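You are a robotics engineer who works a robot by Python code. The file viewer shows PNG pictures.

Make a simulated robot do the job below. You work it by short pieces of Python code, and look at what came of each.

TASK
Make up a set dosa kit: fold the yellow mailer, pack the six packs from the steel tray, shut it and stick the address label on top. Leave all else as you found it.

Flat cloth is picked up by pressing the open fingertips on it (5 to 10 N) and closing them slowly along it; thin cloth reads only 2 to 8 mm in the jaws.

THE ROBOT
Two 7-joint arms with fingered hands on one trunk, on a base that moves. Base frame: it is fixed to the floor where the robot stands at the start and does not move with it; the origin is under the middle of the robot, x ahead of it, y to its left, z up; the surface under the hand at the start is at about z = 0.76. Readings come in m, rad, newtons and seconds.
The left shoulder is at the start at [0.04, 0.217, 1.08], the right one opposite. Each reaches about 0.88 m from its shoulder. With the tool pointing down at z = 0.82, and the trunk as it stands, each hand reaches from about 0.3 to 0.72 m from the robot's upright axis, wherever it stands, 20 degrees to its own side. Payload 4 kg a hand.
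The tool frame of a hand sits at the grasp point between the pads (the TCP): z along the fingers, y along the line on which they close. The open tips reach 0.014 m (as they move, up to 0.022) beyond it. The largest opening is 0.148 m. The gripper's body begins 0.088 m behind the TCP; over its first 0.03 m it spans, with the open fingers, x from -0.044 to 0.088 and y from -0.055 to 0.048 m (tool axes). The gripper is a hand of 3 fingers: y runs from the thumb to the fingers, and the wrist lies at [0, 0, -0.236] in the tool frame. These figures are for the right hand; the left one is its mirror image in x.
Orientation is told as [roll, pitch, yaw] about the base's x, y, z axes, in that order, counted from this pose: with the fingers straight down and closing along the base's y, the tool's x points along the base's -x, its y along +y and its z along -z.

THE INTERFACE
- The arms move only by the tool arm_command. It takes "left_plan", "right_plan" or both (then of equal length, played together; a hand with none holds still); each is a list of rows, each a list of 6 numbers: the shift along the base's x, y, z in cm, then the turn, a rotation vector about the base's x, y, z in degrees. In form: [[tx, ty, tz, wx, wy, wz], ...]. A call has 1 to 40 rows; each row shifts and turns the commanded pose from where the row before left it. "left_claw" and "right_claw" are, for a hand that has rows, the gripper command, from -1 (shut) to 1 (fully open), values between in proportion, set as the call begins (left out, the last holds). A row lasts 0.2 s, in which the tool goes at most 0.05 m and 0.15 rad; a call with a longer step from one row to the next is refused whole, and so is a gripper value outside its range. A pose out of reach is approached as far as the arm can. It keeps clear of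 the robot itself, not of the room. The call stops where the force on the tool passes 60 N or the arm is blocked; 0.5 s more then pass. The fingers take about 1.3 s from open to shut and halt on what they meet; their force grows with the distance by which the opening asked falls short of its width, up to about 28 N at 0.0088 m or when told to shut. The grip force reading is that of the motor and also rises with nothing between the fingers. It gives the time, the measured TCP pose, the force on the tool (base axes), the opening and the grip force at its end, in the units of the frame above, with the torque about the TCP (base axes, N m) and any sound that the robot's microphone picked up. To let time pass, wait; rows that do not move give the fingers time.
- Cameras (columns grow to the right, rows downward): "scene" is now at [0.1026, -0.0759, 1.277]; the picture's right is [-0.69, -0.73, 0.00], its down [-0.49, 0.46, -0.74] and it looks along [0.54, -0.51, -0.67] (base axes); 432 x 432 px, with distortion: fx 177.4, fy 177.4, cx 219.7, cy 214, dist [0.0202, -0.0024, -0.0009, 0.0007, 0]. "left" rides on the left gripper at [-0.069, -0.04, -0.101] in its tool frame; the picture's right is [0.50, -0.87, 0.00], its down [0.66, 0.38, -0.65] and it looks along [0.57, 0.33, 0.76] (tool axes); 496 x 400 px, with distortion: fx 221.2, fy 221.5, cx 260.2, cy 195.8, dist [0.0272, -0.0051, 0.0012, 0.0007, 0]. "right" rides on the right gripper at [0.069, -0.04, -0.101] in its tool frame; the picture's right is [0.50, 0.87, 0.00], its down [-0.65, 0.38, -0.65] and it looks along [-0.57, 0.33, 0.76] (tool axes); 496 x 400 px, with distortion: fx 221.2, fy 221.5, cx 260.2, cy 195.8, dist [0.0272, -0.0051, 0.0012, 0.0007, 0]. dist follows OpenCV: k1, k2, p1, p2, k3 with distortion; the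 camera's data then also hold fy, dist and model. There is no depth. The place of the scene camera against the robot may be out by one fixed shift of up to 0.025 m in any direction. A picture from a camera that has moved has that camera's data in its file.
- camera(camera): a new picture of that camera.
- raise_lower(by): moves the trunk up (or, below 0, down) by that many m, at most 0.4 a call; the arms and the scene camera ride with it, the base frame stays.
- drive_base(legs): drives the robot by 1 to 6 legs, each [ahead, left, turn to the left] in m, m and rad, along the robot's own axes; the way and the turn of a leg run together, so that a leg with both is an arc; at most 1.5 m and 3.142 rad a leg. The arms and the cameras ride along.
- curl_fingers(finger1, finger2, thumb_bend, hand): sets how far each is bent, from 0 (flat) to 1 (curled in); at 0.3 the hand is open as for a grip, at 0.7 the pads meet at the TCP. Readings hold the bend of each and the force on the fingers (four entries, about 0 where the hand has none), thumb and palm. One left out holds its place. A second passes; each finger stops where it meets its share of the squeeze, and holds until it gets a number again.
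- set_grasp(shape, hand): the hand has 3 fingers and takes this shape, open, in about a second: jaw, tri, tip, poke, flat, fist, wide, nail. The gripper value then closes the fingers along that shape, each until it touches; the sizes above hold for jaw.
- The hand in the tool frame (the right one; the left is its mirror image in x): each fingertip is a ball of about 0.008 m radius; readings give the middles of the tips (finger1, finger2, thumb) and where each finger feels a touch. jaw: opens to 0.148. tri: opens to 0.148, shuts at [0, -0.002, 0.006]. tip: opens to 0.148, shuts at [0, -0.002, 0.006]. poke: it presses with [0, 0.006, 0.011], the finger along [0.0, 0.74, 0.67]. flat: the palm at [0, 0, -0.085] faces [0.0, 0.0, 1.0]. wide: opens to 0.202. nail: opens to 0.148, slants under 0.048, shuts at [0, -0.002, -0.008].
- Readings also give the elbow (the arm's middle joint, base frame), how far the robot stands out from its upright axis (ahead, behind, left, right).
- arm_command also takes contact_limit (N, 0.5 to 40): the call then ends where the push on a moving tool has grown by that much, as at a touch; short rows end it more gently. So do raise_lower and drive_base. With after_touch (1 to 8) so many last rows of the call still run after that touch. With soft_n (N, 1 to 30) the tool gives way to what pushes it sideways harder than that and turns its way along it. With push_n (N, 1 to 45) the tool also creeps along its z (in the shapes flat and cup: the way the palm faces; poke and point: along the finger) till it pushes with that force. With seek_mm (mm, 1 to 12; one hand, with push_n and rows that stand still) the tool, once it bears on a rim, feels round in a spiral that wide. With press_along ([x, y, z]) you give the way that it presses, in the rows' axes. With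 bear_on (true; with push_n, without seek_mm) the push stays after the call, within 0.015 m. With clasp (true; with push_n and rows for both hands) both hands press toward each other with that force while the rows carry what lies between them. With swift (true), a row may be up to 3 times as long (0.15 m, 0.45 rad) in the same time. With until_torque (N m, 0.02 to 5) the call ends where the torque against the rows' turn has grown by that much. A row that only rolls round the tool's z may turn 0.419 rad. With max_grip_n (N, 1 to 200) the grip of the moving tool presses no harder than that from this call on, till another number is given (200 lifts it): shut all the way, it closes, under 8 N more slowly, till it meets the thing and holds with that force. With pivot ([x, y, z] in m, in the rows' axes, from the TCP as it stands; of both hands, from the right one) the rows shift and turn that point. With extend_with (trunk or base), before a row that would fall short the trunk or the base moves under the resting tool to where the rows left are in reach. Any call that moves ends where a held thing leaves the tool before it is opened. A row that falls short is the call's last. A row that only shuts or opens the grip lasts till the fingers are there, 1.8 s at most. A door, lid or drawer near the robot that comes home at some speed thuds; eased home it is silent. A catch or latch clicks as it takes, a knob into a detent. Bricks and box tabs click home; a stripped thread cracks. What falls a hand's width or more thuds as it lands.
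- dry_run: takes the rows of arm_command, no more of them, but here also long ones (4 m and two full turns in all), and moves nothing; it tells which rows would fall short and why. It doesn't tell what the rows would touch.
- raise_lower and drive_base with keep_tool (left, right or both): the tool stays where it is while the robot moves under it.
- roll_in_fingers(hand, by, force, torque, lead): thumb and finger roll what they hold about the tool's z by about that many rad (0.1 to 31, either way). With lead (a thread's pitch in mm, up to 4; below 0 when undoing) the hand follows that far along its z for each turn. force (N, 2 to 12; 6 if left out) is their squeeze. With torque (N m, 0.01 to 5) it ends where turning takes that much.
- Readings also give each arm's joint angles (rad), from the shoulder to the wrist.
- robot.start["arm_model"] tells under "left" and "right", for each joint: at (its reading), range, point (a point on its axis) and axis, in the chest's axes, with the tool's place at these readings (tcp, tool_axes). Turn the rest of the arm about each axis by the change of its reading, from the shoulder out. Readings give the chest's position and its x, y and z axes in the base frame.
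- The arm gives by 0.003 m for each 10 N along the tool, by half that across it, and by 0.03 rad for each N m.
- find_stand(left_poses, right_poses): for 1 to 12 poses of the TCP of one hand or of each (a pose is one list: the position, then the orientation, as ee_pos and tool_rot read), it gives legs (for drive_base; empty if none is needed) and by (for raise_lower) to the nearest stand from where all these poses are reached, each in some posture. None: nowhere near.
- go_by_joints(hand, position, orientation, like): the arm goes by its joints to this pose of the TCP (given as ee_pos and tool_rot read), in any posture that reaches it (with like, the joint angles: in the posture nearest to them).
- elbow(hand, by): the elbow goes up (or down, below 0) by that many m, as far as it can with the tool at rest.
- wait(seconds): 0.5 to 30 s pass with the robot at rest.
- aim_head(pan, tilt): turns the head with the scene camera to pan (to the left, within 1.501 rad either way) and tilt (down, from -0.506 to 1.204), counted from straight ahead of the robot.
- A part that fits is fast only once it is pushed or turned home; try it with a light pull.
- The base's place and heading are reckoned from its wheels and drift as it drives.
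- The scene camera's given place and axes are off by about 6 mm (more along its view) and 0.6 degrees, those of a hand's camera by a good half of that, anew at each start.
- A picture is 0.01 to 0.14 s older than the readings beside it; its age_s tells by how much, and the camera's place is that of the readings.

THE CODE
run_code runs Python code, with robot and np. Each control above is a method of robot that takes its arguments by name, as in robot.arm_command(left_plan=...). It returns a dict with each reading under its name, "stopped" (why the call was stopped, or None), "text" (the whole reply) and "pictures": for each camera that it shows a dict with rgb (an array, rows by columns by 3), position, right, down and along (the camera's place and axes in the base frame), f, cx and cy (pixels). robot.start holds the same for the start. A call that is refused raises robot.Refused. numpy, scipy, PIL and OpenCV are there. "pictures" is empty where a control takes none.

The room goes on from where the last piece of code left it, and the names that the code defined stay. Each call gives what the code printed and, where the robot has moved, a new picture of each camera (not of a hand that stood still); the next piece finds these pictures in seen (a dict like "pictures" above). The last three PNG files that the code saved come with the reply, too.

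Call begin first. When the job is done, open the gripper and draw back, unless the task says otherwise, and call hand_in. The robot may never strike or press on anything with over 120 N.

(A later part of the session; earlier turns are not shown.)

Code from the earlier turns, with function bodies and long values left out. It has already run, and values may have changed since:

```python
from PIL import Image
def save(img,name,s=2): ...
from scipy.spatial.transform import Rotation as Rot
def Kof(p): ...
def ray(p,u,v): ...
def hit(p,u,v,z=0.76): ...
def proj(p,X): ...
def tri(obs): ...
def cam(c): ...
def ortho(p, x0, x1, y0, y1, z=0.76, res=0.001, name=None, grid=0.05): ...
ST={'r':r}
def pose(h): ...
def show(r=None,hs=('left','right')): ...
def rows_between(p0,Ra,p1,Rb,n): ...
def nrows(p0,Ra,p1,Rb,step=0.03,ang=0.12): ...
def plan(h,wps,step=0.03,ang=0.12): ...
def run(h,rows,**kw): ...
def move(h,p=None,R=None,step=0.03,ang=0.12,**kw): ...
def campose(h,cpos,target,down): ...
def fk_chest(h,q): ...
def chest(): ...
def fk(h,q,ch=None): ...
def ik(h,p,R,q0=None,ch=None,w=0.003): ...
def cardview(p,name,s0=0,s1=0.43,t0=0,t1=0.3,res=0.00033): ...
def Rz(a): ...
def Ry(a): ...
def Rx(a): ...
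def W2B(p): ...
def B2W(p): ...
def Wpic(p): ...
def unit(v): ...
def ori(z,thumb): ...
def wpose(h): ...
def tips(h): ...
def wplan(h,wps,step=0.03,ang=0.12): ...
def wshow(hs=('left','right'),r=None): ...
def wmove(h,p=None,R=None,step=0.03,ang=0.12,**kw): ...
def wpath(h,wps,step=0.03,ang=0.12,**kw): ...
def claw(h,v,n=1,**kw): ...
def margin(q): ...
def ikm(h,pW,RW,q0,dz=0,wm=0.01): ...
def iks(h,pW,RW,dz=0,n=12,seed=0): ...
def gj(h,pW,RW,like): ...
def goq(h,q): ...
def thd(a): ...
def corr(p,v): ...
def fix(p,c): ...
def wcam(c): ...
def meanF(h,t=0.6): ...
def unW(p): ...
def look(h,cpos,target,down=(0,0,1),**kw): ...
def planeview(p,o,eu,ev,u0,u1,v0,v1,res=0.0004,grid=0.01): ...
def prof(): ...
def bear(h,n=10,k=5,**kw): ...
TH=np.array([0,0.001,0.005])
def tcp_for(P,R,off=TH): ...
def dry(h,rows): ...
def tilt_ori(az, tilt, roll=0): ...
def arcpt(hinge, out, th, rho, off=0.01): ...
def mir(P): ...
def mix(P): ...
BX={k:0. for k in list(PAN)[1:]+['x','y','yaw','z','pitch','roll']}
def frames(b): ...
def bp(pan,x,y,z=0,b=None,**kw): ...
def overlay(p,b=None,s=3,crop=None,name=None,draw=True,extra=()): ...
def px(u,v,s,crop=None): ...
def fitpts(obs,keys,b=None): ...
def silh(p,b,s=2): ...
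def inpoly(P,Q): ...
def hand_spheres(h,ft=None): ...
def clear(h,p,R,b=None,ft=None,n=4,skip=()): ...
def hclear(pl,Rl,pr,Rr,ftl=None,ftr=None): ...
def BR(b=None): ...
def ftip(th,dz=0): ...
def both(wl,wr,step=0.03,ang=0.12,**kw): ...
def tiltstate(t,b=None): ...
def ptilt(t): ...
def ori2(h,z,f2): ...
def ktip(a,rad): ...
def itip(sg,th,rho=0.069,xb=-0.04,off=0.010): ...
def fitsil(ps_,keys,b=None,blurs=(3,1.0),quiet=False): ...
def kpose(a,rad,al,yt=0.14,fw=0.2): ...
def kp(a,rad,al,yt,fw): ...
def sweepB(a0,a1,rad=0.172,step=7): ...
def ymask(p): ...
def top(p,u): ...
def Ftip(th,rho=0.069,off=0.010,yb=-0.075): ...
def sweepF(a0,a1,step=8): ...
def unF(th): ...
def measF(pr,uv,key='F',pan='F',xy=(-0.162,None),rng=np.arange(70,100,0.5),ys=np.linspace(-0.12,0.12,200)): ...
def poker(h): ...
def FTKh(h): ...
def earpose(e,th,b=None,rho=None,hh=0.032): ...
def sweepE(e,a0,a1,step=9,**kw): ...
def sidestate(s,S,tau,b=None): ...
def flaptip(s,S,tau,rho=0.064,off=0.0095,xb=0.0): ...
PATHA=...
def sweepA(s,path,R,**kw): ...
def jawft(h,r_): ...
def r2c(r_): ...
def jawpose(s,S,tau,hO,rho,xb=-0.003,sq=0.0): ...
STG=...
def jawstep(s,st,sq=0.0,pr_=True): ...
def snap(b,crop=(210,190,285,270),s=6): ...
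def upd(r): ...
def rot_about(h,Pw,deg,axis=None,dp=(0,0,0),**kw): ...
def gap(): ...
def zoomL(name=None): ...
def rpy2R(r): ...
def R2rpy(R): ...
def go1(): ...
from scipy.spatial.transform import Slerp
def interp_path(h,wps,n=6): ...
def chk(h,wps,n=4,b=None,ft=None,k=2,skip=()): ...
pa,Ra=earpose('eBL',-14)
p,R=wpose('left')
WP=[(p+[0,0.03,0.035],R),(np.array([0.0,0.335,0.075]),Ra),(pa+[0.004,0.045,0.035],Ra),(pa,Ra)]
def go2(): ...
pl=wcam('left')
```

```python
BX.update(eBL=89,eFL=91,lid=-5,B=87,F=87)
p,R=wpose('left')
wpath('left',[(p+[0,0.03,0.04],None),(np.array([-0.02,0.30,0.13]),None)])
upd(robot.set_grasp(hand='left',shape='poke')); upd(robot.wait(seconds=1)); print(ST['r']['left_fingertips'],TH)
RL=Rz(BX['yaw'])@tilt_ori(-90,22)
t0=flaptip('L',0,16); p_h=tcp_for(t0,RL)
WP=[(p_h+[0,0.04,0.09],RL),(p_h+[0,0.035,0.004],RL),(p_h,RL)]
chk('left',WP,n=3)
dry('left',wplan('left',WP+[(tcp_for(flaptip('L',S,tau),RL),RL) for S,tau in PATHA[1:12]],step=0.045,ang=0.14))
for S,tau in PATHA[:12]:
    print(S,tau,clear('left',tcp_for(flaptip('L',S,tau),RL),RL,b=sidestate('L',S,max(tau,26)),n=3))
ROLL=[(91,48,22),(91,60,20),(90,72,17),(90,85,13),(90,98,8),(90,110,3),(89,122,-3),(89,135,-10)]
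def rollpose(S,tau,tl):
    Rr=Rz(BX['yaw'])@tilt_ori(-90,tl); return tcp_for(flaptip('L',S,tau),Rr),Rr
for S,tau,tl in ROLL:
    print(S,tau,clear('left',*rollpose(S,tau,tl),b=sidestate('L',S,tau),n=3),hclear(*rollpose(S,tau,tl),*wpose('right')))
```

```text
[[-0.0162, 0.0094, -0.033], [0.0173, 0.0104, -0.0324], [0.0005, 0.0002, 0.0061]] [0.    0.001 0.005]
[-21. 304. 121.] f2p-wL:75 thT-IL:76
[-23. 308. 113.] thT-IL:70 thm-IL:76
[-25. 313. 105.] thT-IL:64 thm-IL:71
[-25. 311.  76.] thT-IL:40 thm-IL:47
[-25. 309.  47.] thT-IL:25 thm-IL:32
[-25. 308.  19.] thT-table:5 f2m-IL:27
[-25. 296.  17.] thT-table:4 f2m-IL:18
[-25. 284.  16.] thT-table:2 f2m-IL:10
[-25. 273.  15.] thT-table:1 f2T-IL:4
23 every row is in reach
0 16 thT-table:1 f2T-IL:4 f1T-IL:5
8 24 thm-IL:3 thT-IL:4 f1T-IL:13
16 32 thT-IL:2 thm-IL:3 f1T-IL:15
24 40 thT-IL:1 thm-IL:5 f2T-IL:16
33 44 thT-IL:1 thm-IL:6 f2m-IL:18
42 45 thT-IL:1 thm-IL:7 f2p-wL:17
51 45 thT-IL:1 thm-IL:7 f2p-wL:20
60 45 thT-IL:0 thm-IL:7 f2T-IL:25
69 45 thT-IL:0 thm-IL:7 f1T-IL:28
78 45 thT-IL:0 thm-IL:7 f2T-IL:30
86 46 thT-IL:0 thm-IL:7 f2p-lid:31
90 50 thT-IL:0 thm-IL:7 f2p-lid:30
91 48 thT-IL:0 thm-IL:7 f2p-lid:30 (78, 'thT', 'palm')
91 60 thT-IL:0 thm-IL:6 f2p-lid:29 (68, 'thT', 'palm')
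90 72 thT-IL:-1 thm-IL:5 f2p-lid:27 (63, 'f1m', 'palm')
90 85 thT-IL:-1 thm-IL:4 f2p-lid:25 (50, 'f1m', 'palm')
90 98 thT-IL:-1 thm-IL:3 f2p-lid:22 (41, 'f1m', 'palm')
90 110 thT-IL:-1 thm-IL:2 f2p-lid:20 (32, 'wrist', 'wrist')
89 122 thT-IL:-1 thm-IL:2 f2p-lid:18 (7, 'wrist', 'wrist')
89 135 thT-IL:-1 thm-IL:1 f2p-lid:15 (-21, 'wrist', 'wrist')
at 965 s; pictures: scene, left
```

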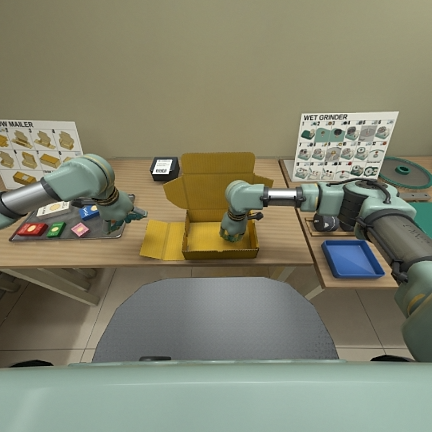

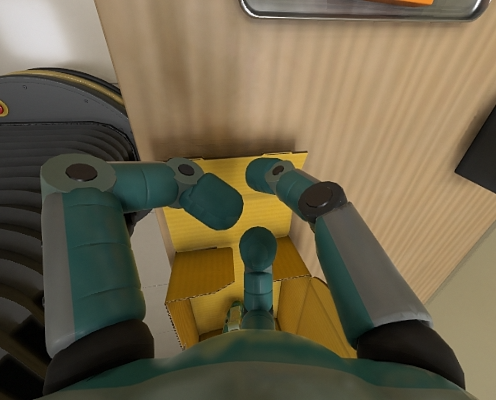

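```python
def seat(h,xb,yb,Rh,n=24):
    ph=bp('base',xb,yb,0.016)
    print(clear(h,ph,Rh,skip=('base',)))
    wmove(h,ph+[0,0,0.008],Rh,step=0.02)
    wmove(h,ph+[0,0,-0.006],Rh,step=0.004,contact_limit=4)
    bear(h,n,k=6,press_along=[0,0,-1])
p,R=wpose('right'); wmove('right',p+[0,0,0.012],None,step=0.006)
seat('right',-0.002,-0.058,ori(np.array([0.04,0.14,-0.99]),thd(-15)))
ROLL=[(91,48,22),(91,60,20),(90,72,17),(90,85,13),(90,98,8),(90,110,3),(89,122,-3),(89,134,-8)]
print([hclear(*rollpose(*s),*wpose('right')) for s in ROLL[-3:]])
wpath('left',WP[:1]); wpath('left',WP[1:2],step=0.02)
wmove('left',*WP[2],step=0.006,contact_limit=4)
print(tips('left')*1000, meanF('left',0.5).round(1))
for seg in (PATHA[1:4],PATHA[4:8],PATHA[8:11]+[(91,48)]):
    sweepA('L',seg,RL); print(seg[-1],meanF('left',0.5).round(1),ST['r']['left_finger forces'][:5],ST['r']['right_mean force'])
b=sidestate('L',91,48)
pl=wcam('left'); overlay(pl,b,s=2.5,name='a.png'); Image.fromarray(snap(b,crop=(130,190,280,270),s=6)).save('c.png')
```

```text
f1T-table:3 f1p-IR:16 f1p-sR:16 f1p-eFR:19
  !! STOP stopped in row 4 (right hand): the force on the tool changed by as much as was asked; the commanded pose now l
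[(53, 'f1p', 'palm'), (35, 'wrist', 'wrist'), (16, 'wrist', 'wrist')]
[[-41.3146242  274.87535872  46.96458552]
 [ -7.79769747 275.01032044  46.50916494]
 [-24.71794309 269.5886564    7.10306329]] [ 0.   0.1 -0.1]
(24, 40) [-0.3  1.  -0.9] [0.1, 0.1, 0.0, 0.0, 1.0] [-5.03, -2.51, 23.37]
(60, 45) [ 0.1  0.8 -0.6] [0.1, 0.1, 0.0, 0.0, 0.8] [-4.98, -2.19, 23.16]
(91, 48) [-0.2  1.   0.8] [0.0, 0.0, 0.1, 0.0, 1.3] [-4.36, -1.6, 22.64]
at 986 s; pictures: scene, right, left, a.png, c.png
```

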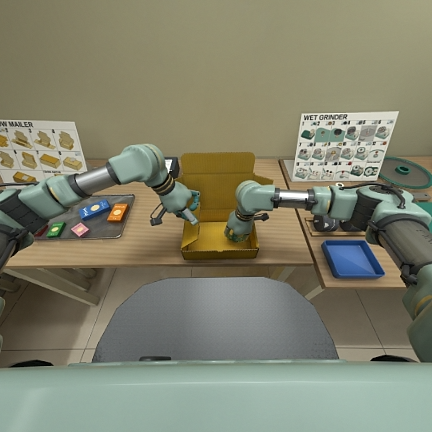

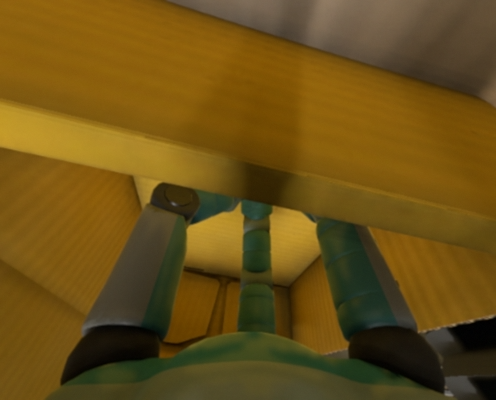

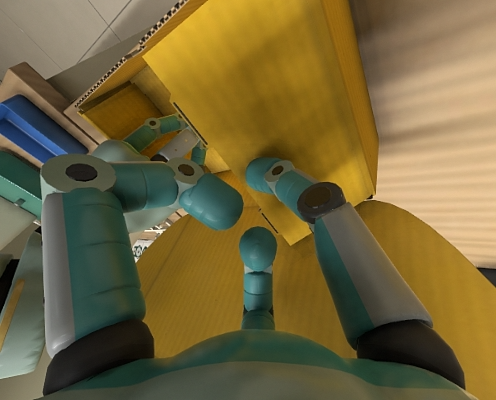

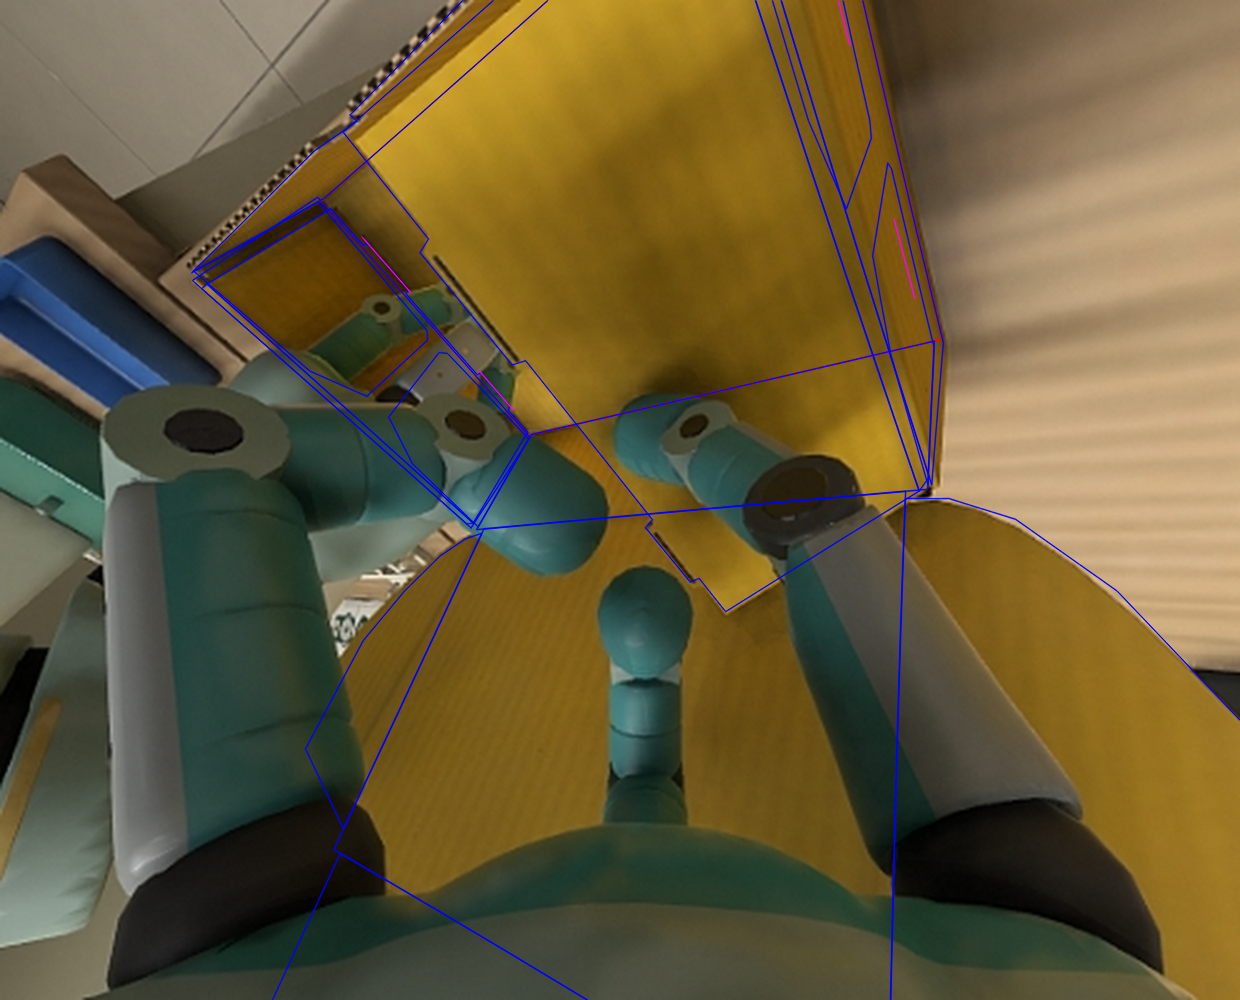

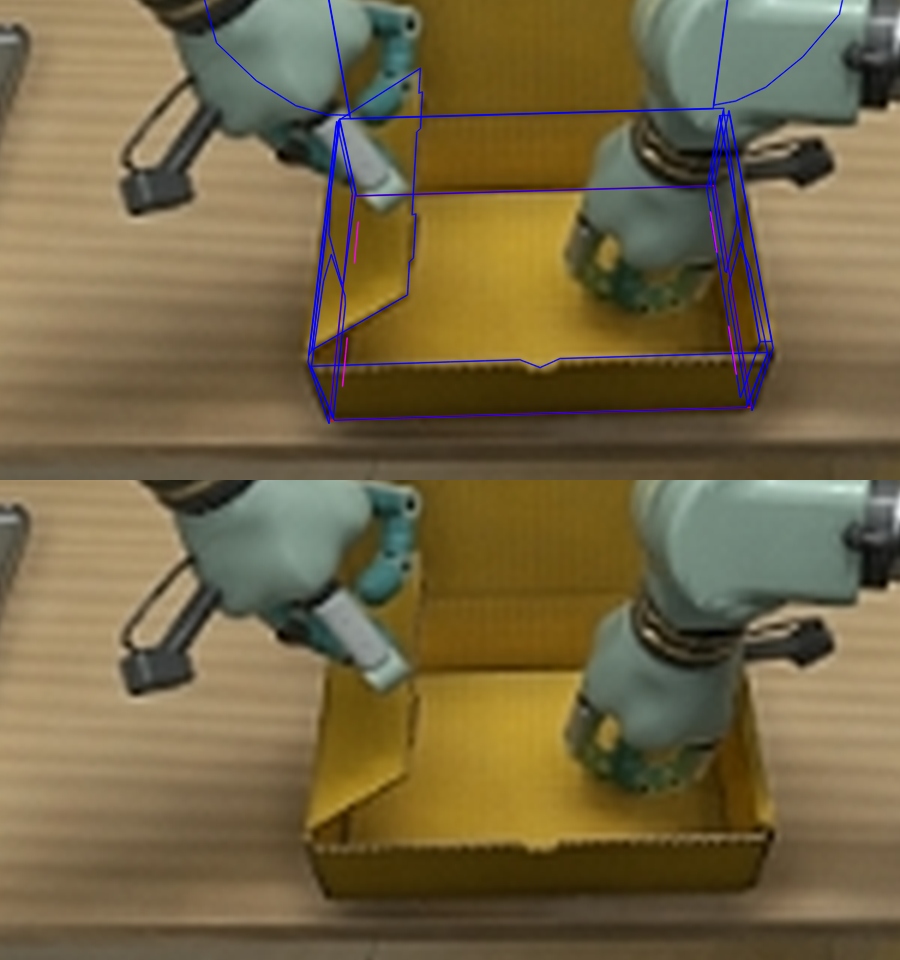

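```python
for seg in (ROLL[1:4],ROLL[4:6],ROLL[6:8]):
    wpath('left',[rollpose(*s) for s in seg],step=0.008,ang=0.06); print(seg[-1],meanF('left',0.5).round(1),ST['r']['left_finger forces'][:5],ST['r']['right_mean force'])
b=sidestate('L',89,134)
pl=wcam('left'); overlay(pl,b,s=2.5,name='a.png'); Image.fromarray(snap(b,crop=(130,190,280,270),s=6)).save('c.png'); pr=wcam('right'); overlay(pr,b,s=6,crop=(160,230,340,370),name='b.png')
```

```text
(90, 85, 13) [-0.1  0.9  1.8] [0.1, 0.0, 0.0, 0.0, 1.7] [-5.17, -2.59, 25.35]
(90, 110, 3) [-0.  -0.2  1.7] [0.0, 0.0, 0.0, 0.0, 1.5] [-5.33, -2.44, 25.62]
(89, 134, -8) [-0.7 -1.1  1.8] [0.2, 0.0, 0.0, 0.0, 2.2] [-5.1, -2.49, 25.13]
at 992 s; pictures: scene, left, a.png, c.png, b.png
```

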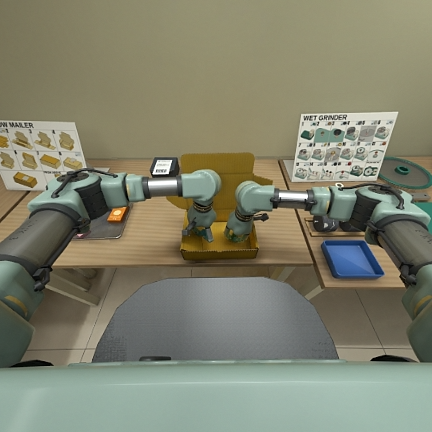

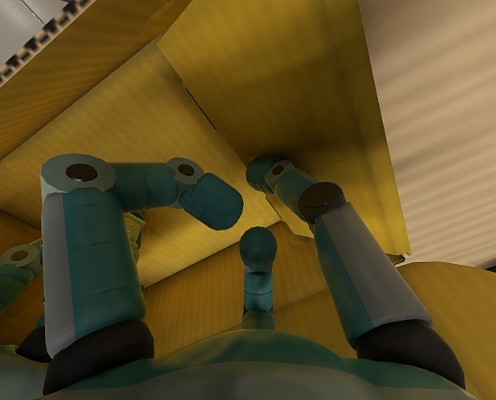

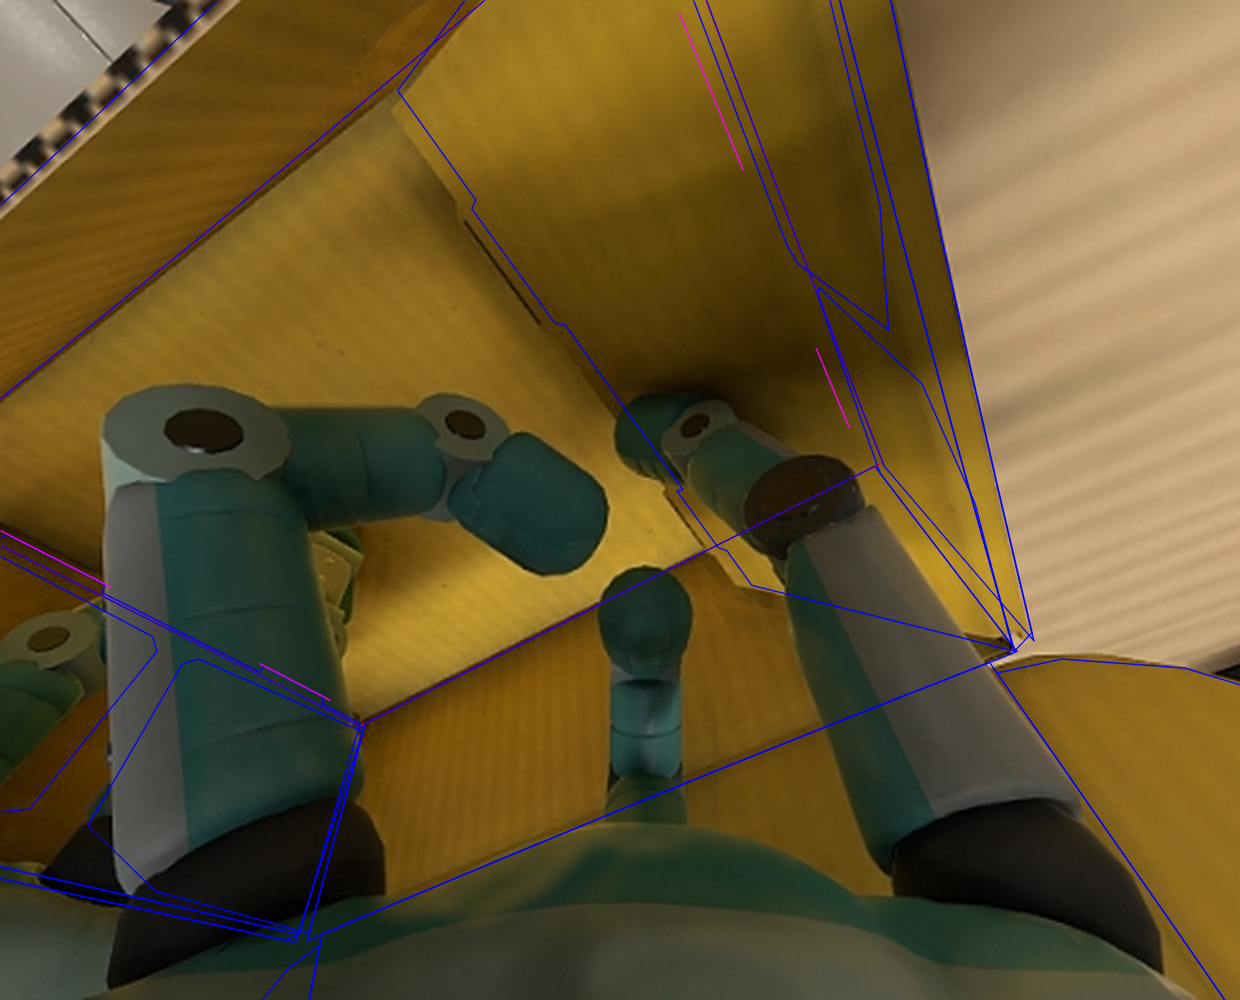

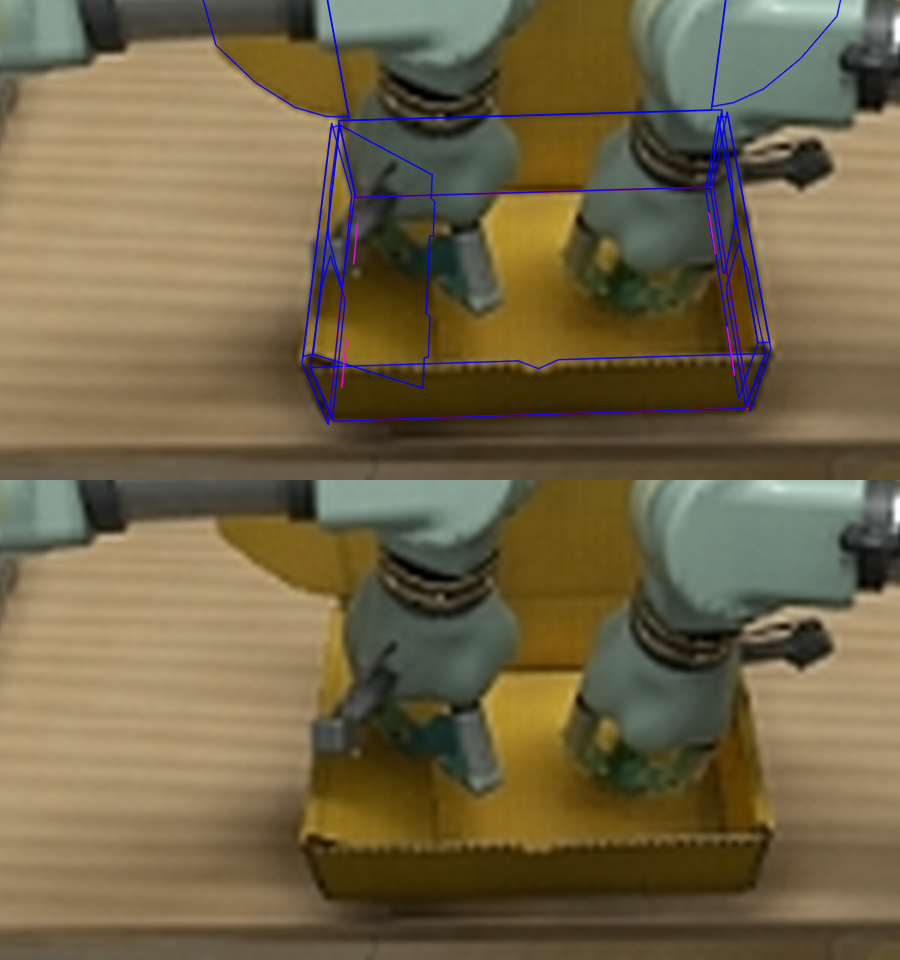

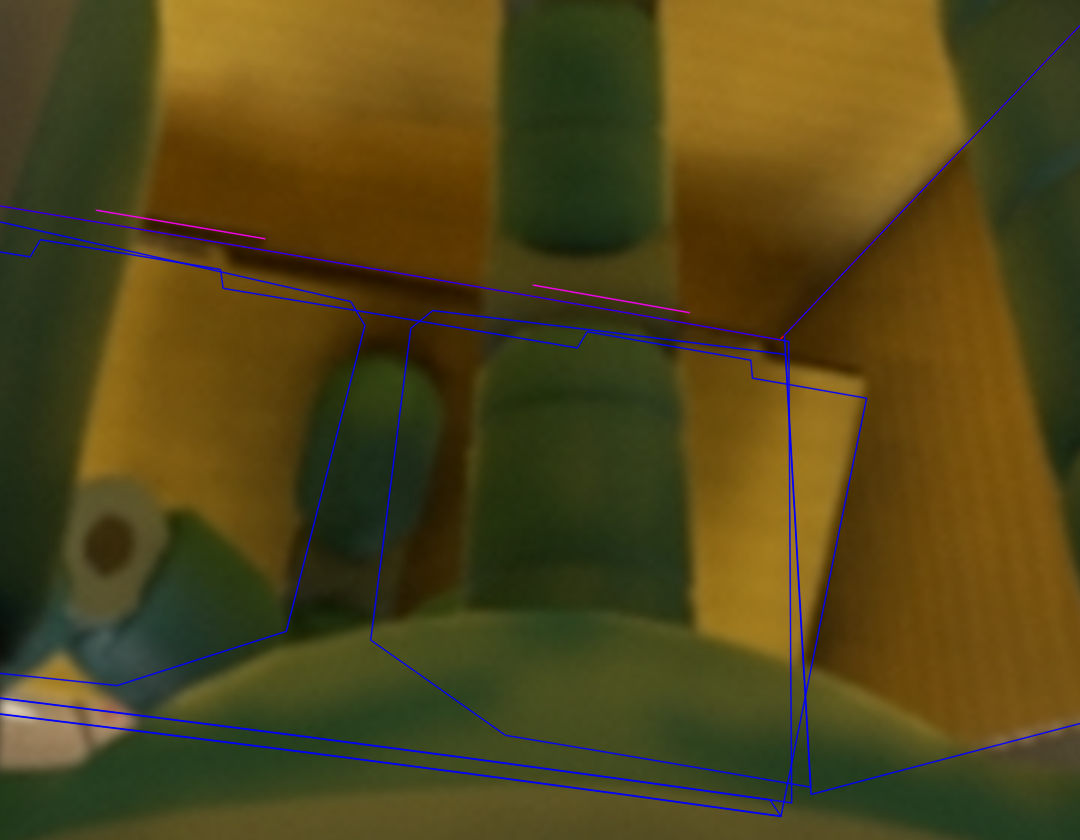

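```python
wpath('left',[rollpose(*s) for s in [(88,118,0),(85,105,5),(78,97,8),(70,90,10)]],step=0.008,ang=0.06)
print(meanF('left',0.5).round(1),ST['r']['left_finger forces'][:5])
p,R=wpose('left'); wmove('left',p+[0,0.0,0.05],None,step=0.015)
pj,Rj,rj,bj=jawpose('L',*STG[0]); print(pj*1000,rj,Rj[:,2],-Rj[:,1])
b=sidestate('L',68,93)
pl=wcam('left'); overlay(pl,b,s=2.5,name='a.png'); Image.fromarray(snap(b,crop=(130,190,280,270),s=6)).save('c.png')
for st in STG:
    pj,Rj,rj,bj=jawpose('L',*st); print(st,round(rj,4),clear('left',pj,Rj,b=bj,ft=jawft('left',rj),n=5),hclear(pj,Rj,*wpose('right'),ftl=jawft('left',rj)))
```

```text
[0.3 0.3 0. ] [0.0, 0.0, 0.0, 0.0, 0.4]
[-23.75586777 137.02630267  74.12606598] 0.04557861021775376 [ 0.02005927 -0.6814069  -0.73162987] [ 0.85487961  0.39114742 -0.34085854]
(70, 97, 0.06, 0.048) 0.0456 f1T-SL:0 f2T-IL:0 thT-SL:0 f1m-SL:4 thm-SL:4 (119, 'f2T', 'f2p')
(76, 99, 0.059, 0.048) 0.0455 f1T-SL:0 f2T-IL:0 thT-SL:0 f1m-SL:4 thm-SL:4 (108, 'f2T', 'f2p')
(83, 101, 0.057, 0.048) 0.0456 f1T-SL:0 f2T-IL:0 thT-SL:0 f1m-SL:4 thm-SL:4 (95, 'f2T', 'f2p')
(90, 105, 0.056, 0.048) 0.045 f1T-SL:0 f2T-IL:0 thT-SL:0 thT-eBL:2 f1m-SL:3 (83, 'f2T', 'f2p')
(90, 113, 0.055, 0.048) 0.0433 f1T-SL:0 f2T-IL:0 thT-SL:0 thT-eBL:2 f1m-SL:3 (82, 'f2p', 'palm')
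(90, 121, 0.053, 0.047) 0.0409 f1T-SL:0 f2T-IL:0 thT-SL:0 thT-eBL:2 f1m-SL:3 (80, 'f2p', 'palm')
(90, 129, 0.051, 0.047) 0.0388 f1T-SL:0 f2T-IL:0 thT-SL:0 f1m-SL:2 thT-eBL:2 (77, 'f2p', 'f2p')
(90, 137, 0.049, 0.046) 0.0358 f1T-SL:0 f2T-IL:0 thT-SL:0 f1m-SL:2 thT-eBL:2 (76, 'f2p', 'f2p')
(90, 145, 0.047, 0.046) 0.033 f1T-SL:0 f2T-IL:0 thT-SL:0 f1m-SL:1 thm-SL:1 (73, 'f2p', 'f2p')
(90, 153, 0.044, 0.045) 0.0296 f1T-SL:0 f2T-IL:0 thT-SL:0 f1m-SL:1 thm-SL:1 (75, 'f2p', 'f2p')
(90, 160, 0.041, 0.045) 0.0266 f1T-SL:0 f2T-IL:0 thT-SL:0 f1m-SL:1 thm-SL:1 (77, 'f2p', 'f2p')
(90, 167, 0.039, 0.045) 0.0233 f1T-SL:0 f2T-IL:0 thT-SL:0 f1m-SL:1 thm-SL:1 (78, 'f2p', 'f2p')
(90, 174, 0.037, 0.045) 0.0199 f1T-SL:0 f2T-IL:0 thT-SL:0 f1m-SL:1 thm-SL:1 (81, 'f2p', 'f2p')
(90, 180, 0.036, 0.045) 0.0168 f1T-SL:0 f2T-IL:0 thT-SL:0 f1m-SL:1 thm-SL:1 (82, 'f2p', 'f2p')
at 997 s; pictures: scene, left, a.png, c.png
```

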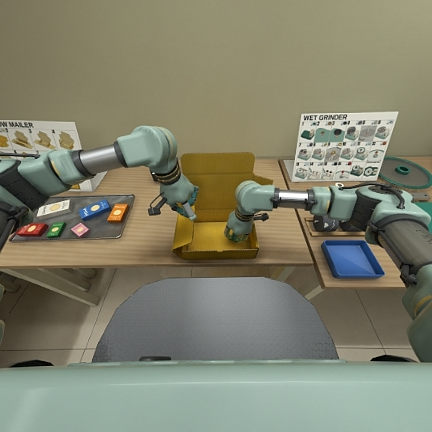

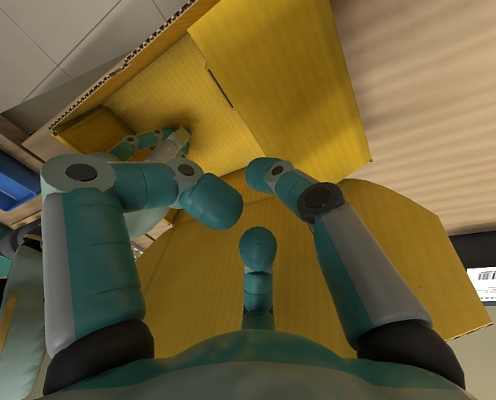

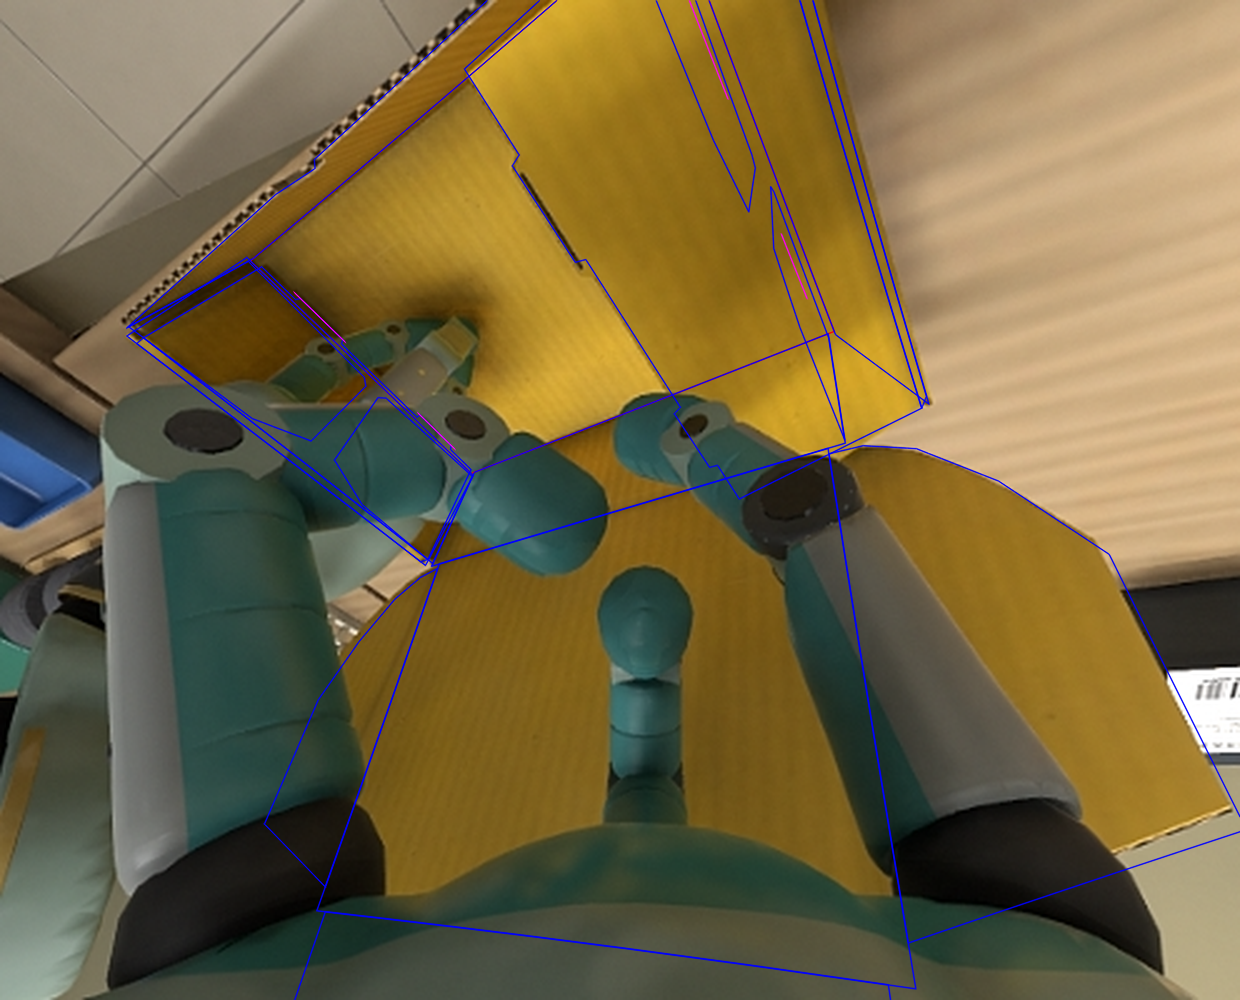

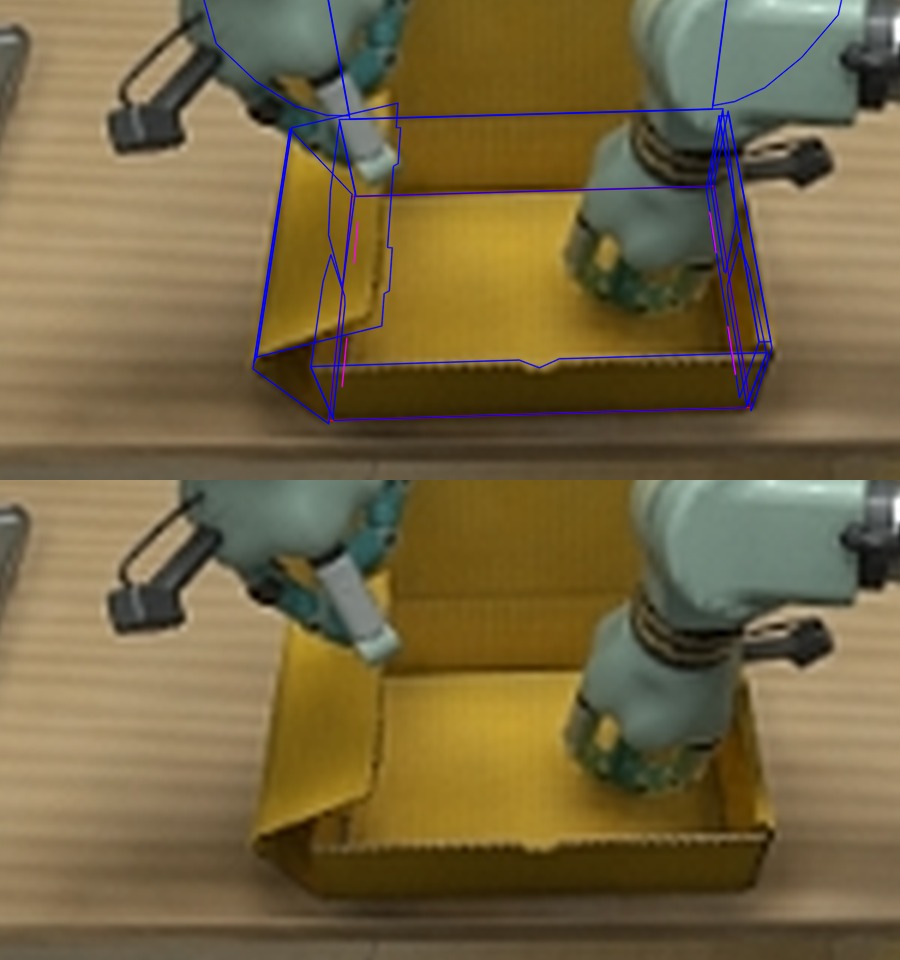

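```python
BX.update(sidestate('L',68,86))
pj,Rj,rj,bj=jawpose('L',68,86,0.06,0.048)
wmove('left',np.array([-0.05,0.20,0.19]),None)
wmove('left',np.array([-0.05,0.22,0.17]),Rj)
upd(robot.set_grasp(hand='left',shape='jaw')); claw('left',r2c(rj+0.009),n=3)
WP=[(pj-0.06*Rj[:,2],Rj),(pj,Rj)]
chk('left',WP,n=4,k=3)
```

```text
[-44. 212. 154.] thT-wL:70 thm-wL:71 f1T-IL:82
[-38. 205. 140.] thT-wL:65 thm-wL:66 f1T-IL:68
[-31. 197. 126.] f1T-IL:56 f1T-SL:56 f1T-sL:56
[-25. 190. 112.] f1T-SL:44 f1T-sL:44 f1T-IL:45
[-25. 178. 103.] f1T-SL:31 f1T-sL:31 thT-SL:31
[-25. 166.  94.] f1T-SL:19 f1T-sL:19 thT-SL:20
[-24. 154.  85.] f1T-SL:11 thT-SL:12 f1T-sL:13
[-24. 142.  76.] f1T-SL:4 thT-SL:4 f2T-IL:5
at 1004 s; pictures: scene, left
```

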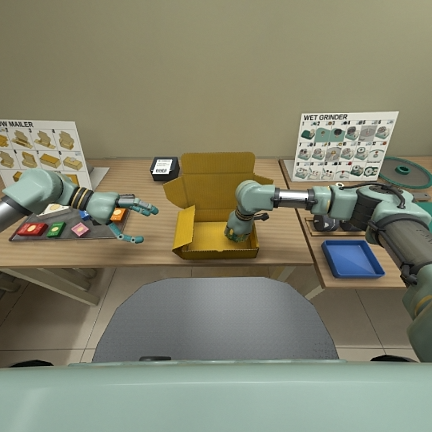

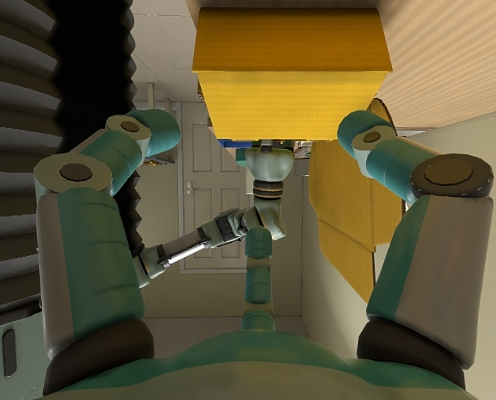

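```python
STL=[(68,88,0.058,0.058),(72,95,0.057,0.058),(77,99,0.056,0.058),(83,101,0.055,0.058),(90,105,0.053,0.058),(90,113,0.051,0.058),(90,121,0.049,0.057),(90,129,0.046,0.057),(90,137,0.043,0.056),(90,145,0.040,0.056),(90,153,0.036,0.055),(90,160,0.033,0.055),(90,167,0.030,0.054),(90,174,0.028,0.053),(90,180,0.027,0.053)]
for st in STL[::2]:
    pj,Rj,rj,bj=jawpose('L',*st); print(st,round(rj,4),(pj*1000).round(),clear('left',pj,Rj,b=bj,ft=jawft('left',rj),n=7))
pj,Rj,rj,bj=jawpose('L',*STL[0])
claw('left',r2c(rj+0.009),n=2,max_grip_n=15)
wmove('left',pj-0.06*Rj[:,2],Rj,step=0.02); wmove('left',pj,Rj,step=0.008,contact_limit=4)
for st in STL[:9]: b=jawstep('L',st)
pl=wcam('left'); overlay(pl,b,s=2.5,name='a.png'); Image.fromarray(snap(b,crop=(130,190,280,270),s=6)).save('c.png'); pr=wcam('right'); overlay(pr,b,s=6,crop=(160,230,340,370),name='b.png')
```

```text
(68, 88, 0.058, 0.058) 0.0536 [-24. 138.  76.] f1T-SL:0 f2T-IL:0 thT-SL:0 f1m-SL:4 thm-SL:4 f2m-IL:7 f1m-sL:10
(77, 99, 0.056, 0.058) 0.052 [-23. 124.  73.] f1T-SL:0 f2T-IL:0 thT-SL:0 f1m-SL:3 thm-SL:3 f2m-IL:7 f1m-sL:9
(90, 105, 0.053, 0.058) 0.0511 [-23. 107.  68.] f1T-SL:0 f2T-IL:0 thT-SL:0 f1m-SL:3 thT-eBL:3 thm-SL:3 f1T-eFL:4
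(90, 121, 0.049, 0.057) 0.0464 [-23. 108.  60.] f1T-SL:0 f2T-IL:0 thT-SL:0 f1m-SL:2 thT-eBL:2 thm-SL:2 f1T-eFL:4
(90, 137, 0.043, 0.056) 0.0403 [-23. 110.  51.] f1T-SL:0 f2T-IL:0 thT-SL:0 f1m-SL:1 thm-SL:1 thT-eBL:2 f1T-eFL:4
(90, 153, 0.036, 0.055) 0.0326 [-23. 113.  43.] f1T-SL:0 f2T-IL:0 thT-SL:0 f1m-SL:1 thm-SL:1 thT-eBL:2 thm-eBL:3
(90, 167, 0.03, 0.054) 0.0247 [-23. 117.  37.] f1T-SL:0 f2T-IL:0 thT-SL:0 f1m-SL:1 thm-SL:1 thT-eBL:2 thm-eBL:3
(90, 180, 0.027, 0.053) 0.0167 [-23. 121.  34.] f1T-SL:0 f2T-IL:0 thT-SL:0 f1m-SL:1 thm-SL:1 thT-eBL:2 f2T-eFL:3
(68, 88) F [-0.1  0.4  0.2] ff [0.1, 0.1, 0.1, 0.0, 0.0] r 0.0475 0.0536
(72, 95) F [ 0.1 -0.2  0.9] ff [0.1, 0.4, 0.0, 0.0, 0.0] r 0.0528 0.0526
(77, 99) F [-0.3  0.3  0.8] ff [0.0, 0.5, 0.1, 0.1, 0.1] r 0.0528 0.052
(83, 101) F [-0.5  0.5  0.5] ff [0.0, 0.5, 0.0, 0.1, 0.0] r 0.0528 0.0517
(90, 105) F [0.2 4.  0.6] ff [1.2, 0.5, 0.1, 0.0, 2.3] r 0.0458 0.0511
(90, 113) F [0.6 0.8 1.3] ff [0.8, 0.8, 0.1, 0.0, 0.2] r 0.0499 0.0492
(90, 121) F [0.  1.5 1.7] ff [0.9, 1.3, 0.0, 0.0, 1.0] r 0.0439 0.0464
(90, 129) F [0.1 0.2 2.3] ff [0.0, 1.7, 0.0, 0.0, 0.0] r 0.0438 0.0438
(90, 137) F [ 0.  -0.3  2.1] ff [0.0, 1.8, 0.0, 0.1, 0.0] r 0.0414 0.0403
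at 1024 s; pictures: scene, left, a.png, c.png, b.png
```

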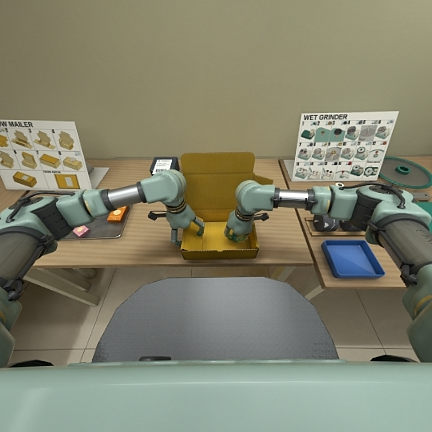

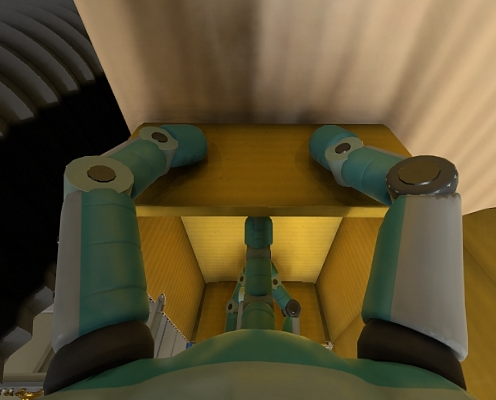

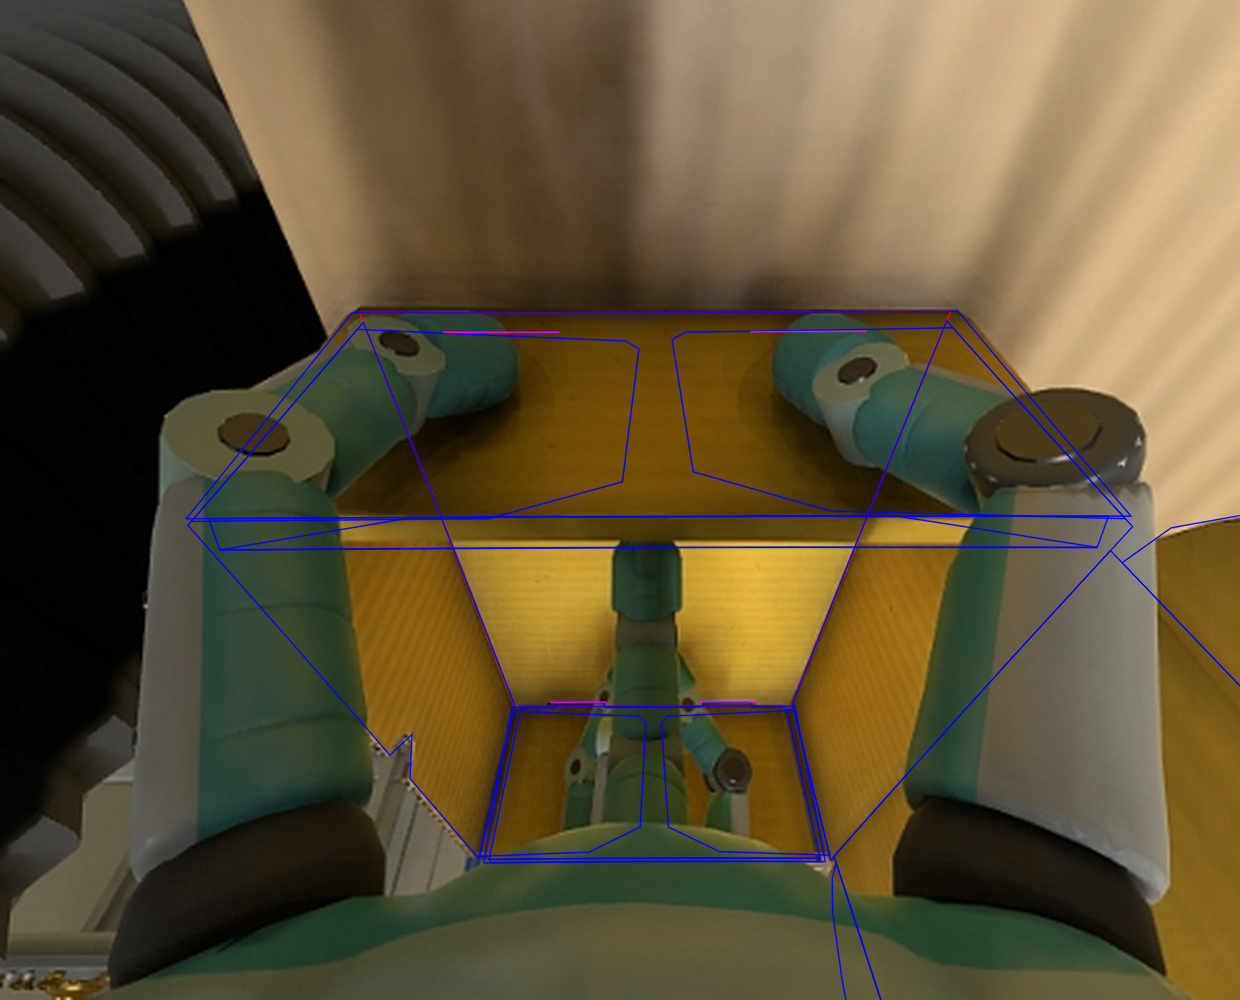

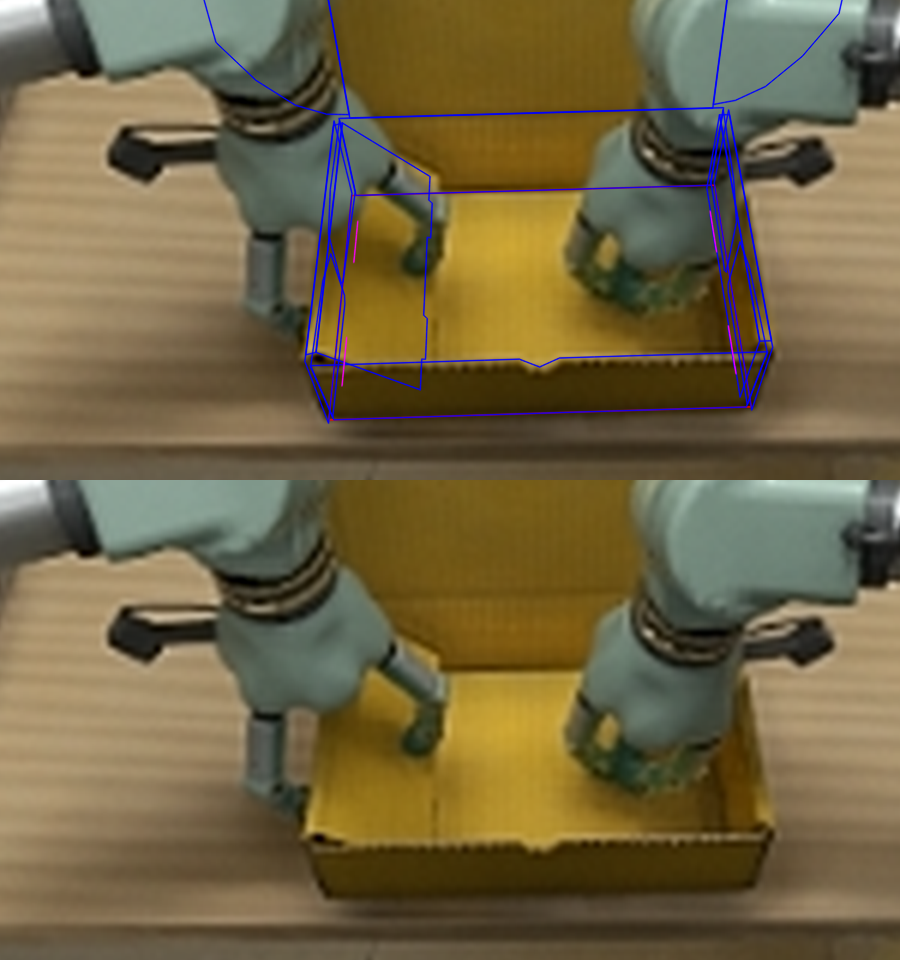

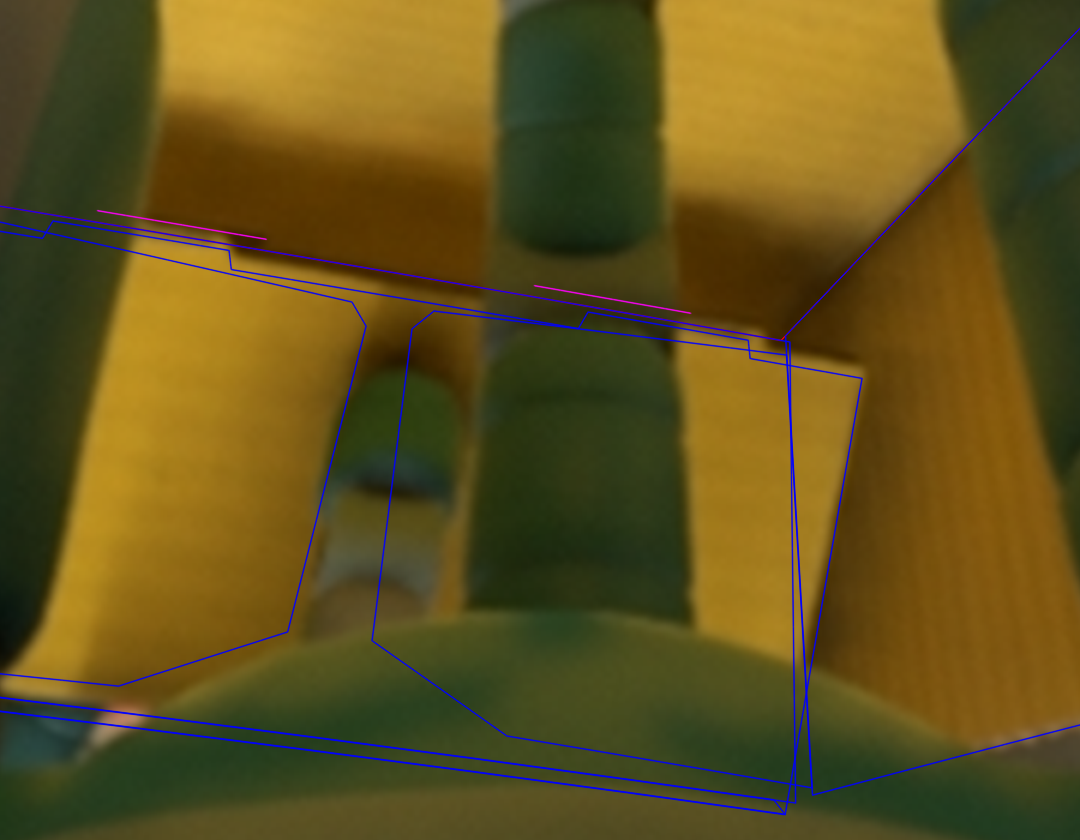

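```python
def zoomR(b=None): 
    return overlay(wcam('right'),b,s=4,crop=(160,230,340,370),draw=False)
def gapL():
    t=tips('left'); return round(1000*((t[0,1]+t[2,1])/2-t[1,1]),1)
ims=[]
for st in STL[9:13]:
    b=jawstep('L',st); print('   gap',gapL(),(tips('left')*1000).round().tolist()); ims.append(zoomR())
Image.fromarray(np.vstack([np.hstack(ims[:2]),np.hstack(ims[2:])])).save('a.png')
```

```text
(90, 145) F [-0.1  0.1  1.5] ff [0.6, 2.0, 0.0, 0.0, 1.1] r 0.0338 0.0368
   gap 52.6 [[-50.0, 128.0, 43.0], [-21.0, 76.0, 41.0], [8.0, 129.0, 42.0]]
(90, 153) F [1.  0.  2.4] ff [0.7, 2.0, 0.0, 0.0, 0.9] r 0.0303 0.0326
   gap 47.1 [[-50.0, 128.0, 37.0], [-24.0, 82.0, 36.0], [1.0, 129.0, 37.0]]
(90, 160) F [-0.7  2.2  2.4] ff [0.8, 1.8, 0.0, 0.1, 2.1] r 0.026 0.0288
   gap 38.9 [[-47.0, 129.0, 37.0], [-22.0, 90.0, 36.0], [-1.0, 129.0, 36.0]]
(90, 167) F [0.7 1.2 5.6] ff [3.9, 8.6, 0.0, 0.0, 4.5] r 0.022 0.0247
   gap 36.8 [[-36.0, 128.0, 33.0], [-22.0, 91.0, 31.0], [-3.0, 128.0, 32.0]]
at 1030 s; pictures: scene, left, a.png
```

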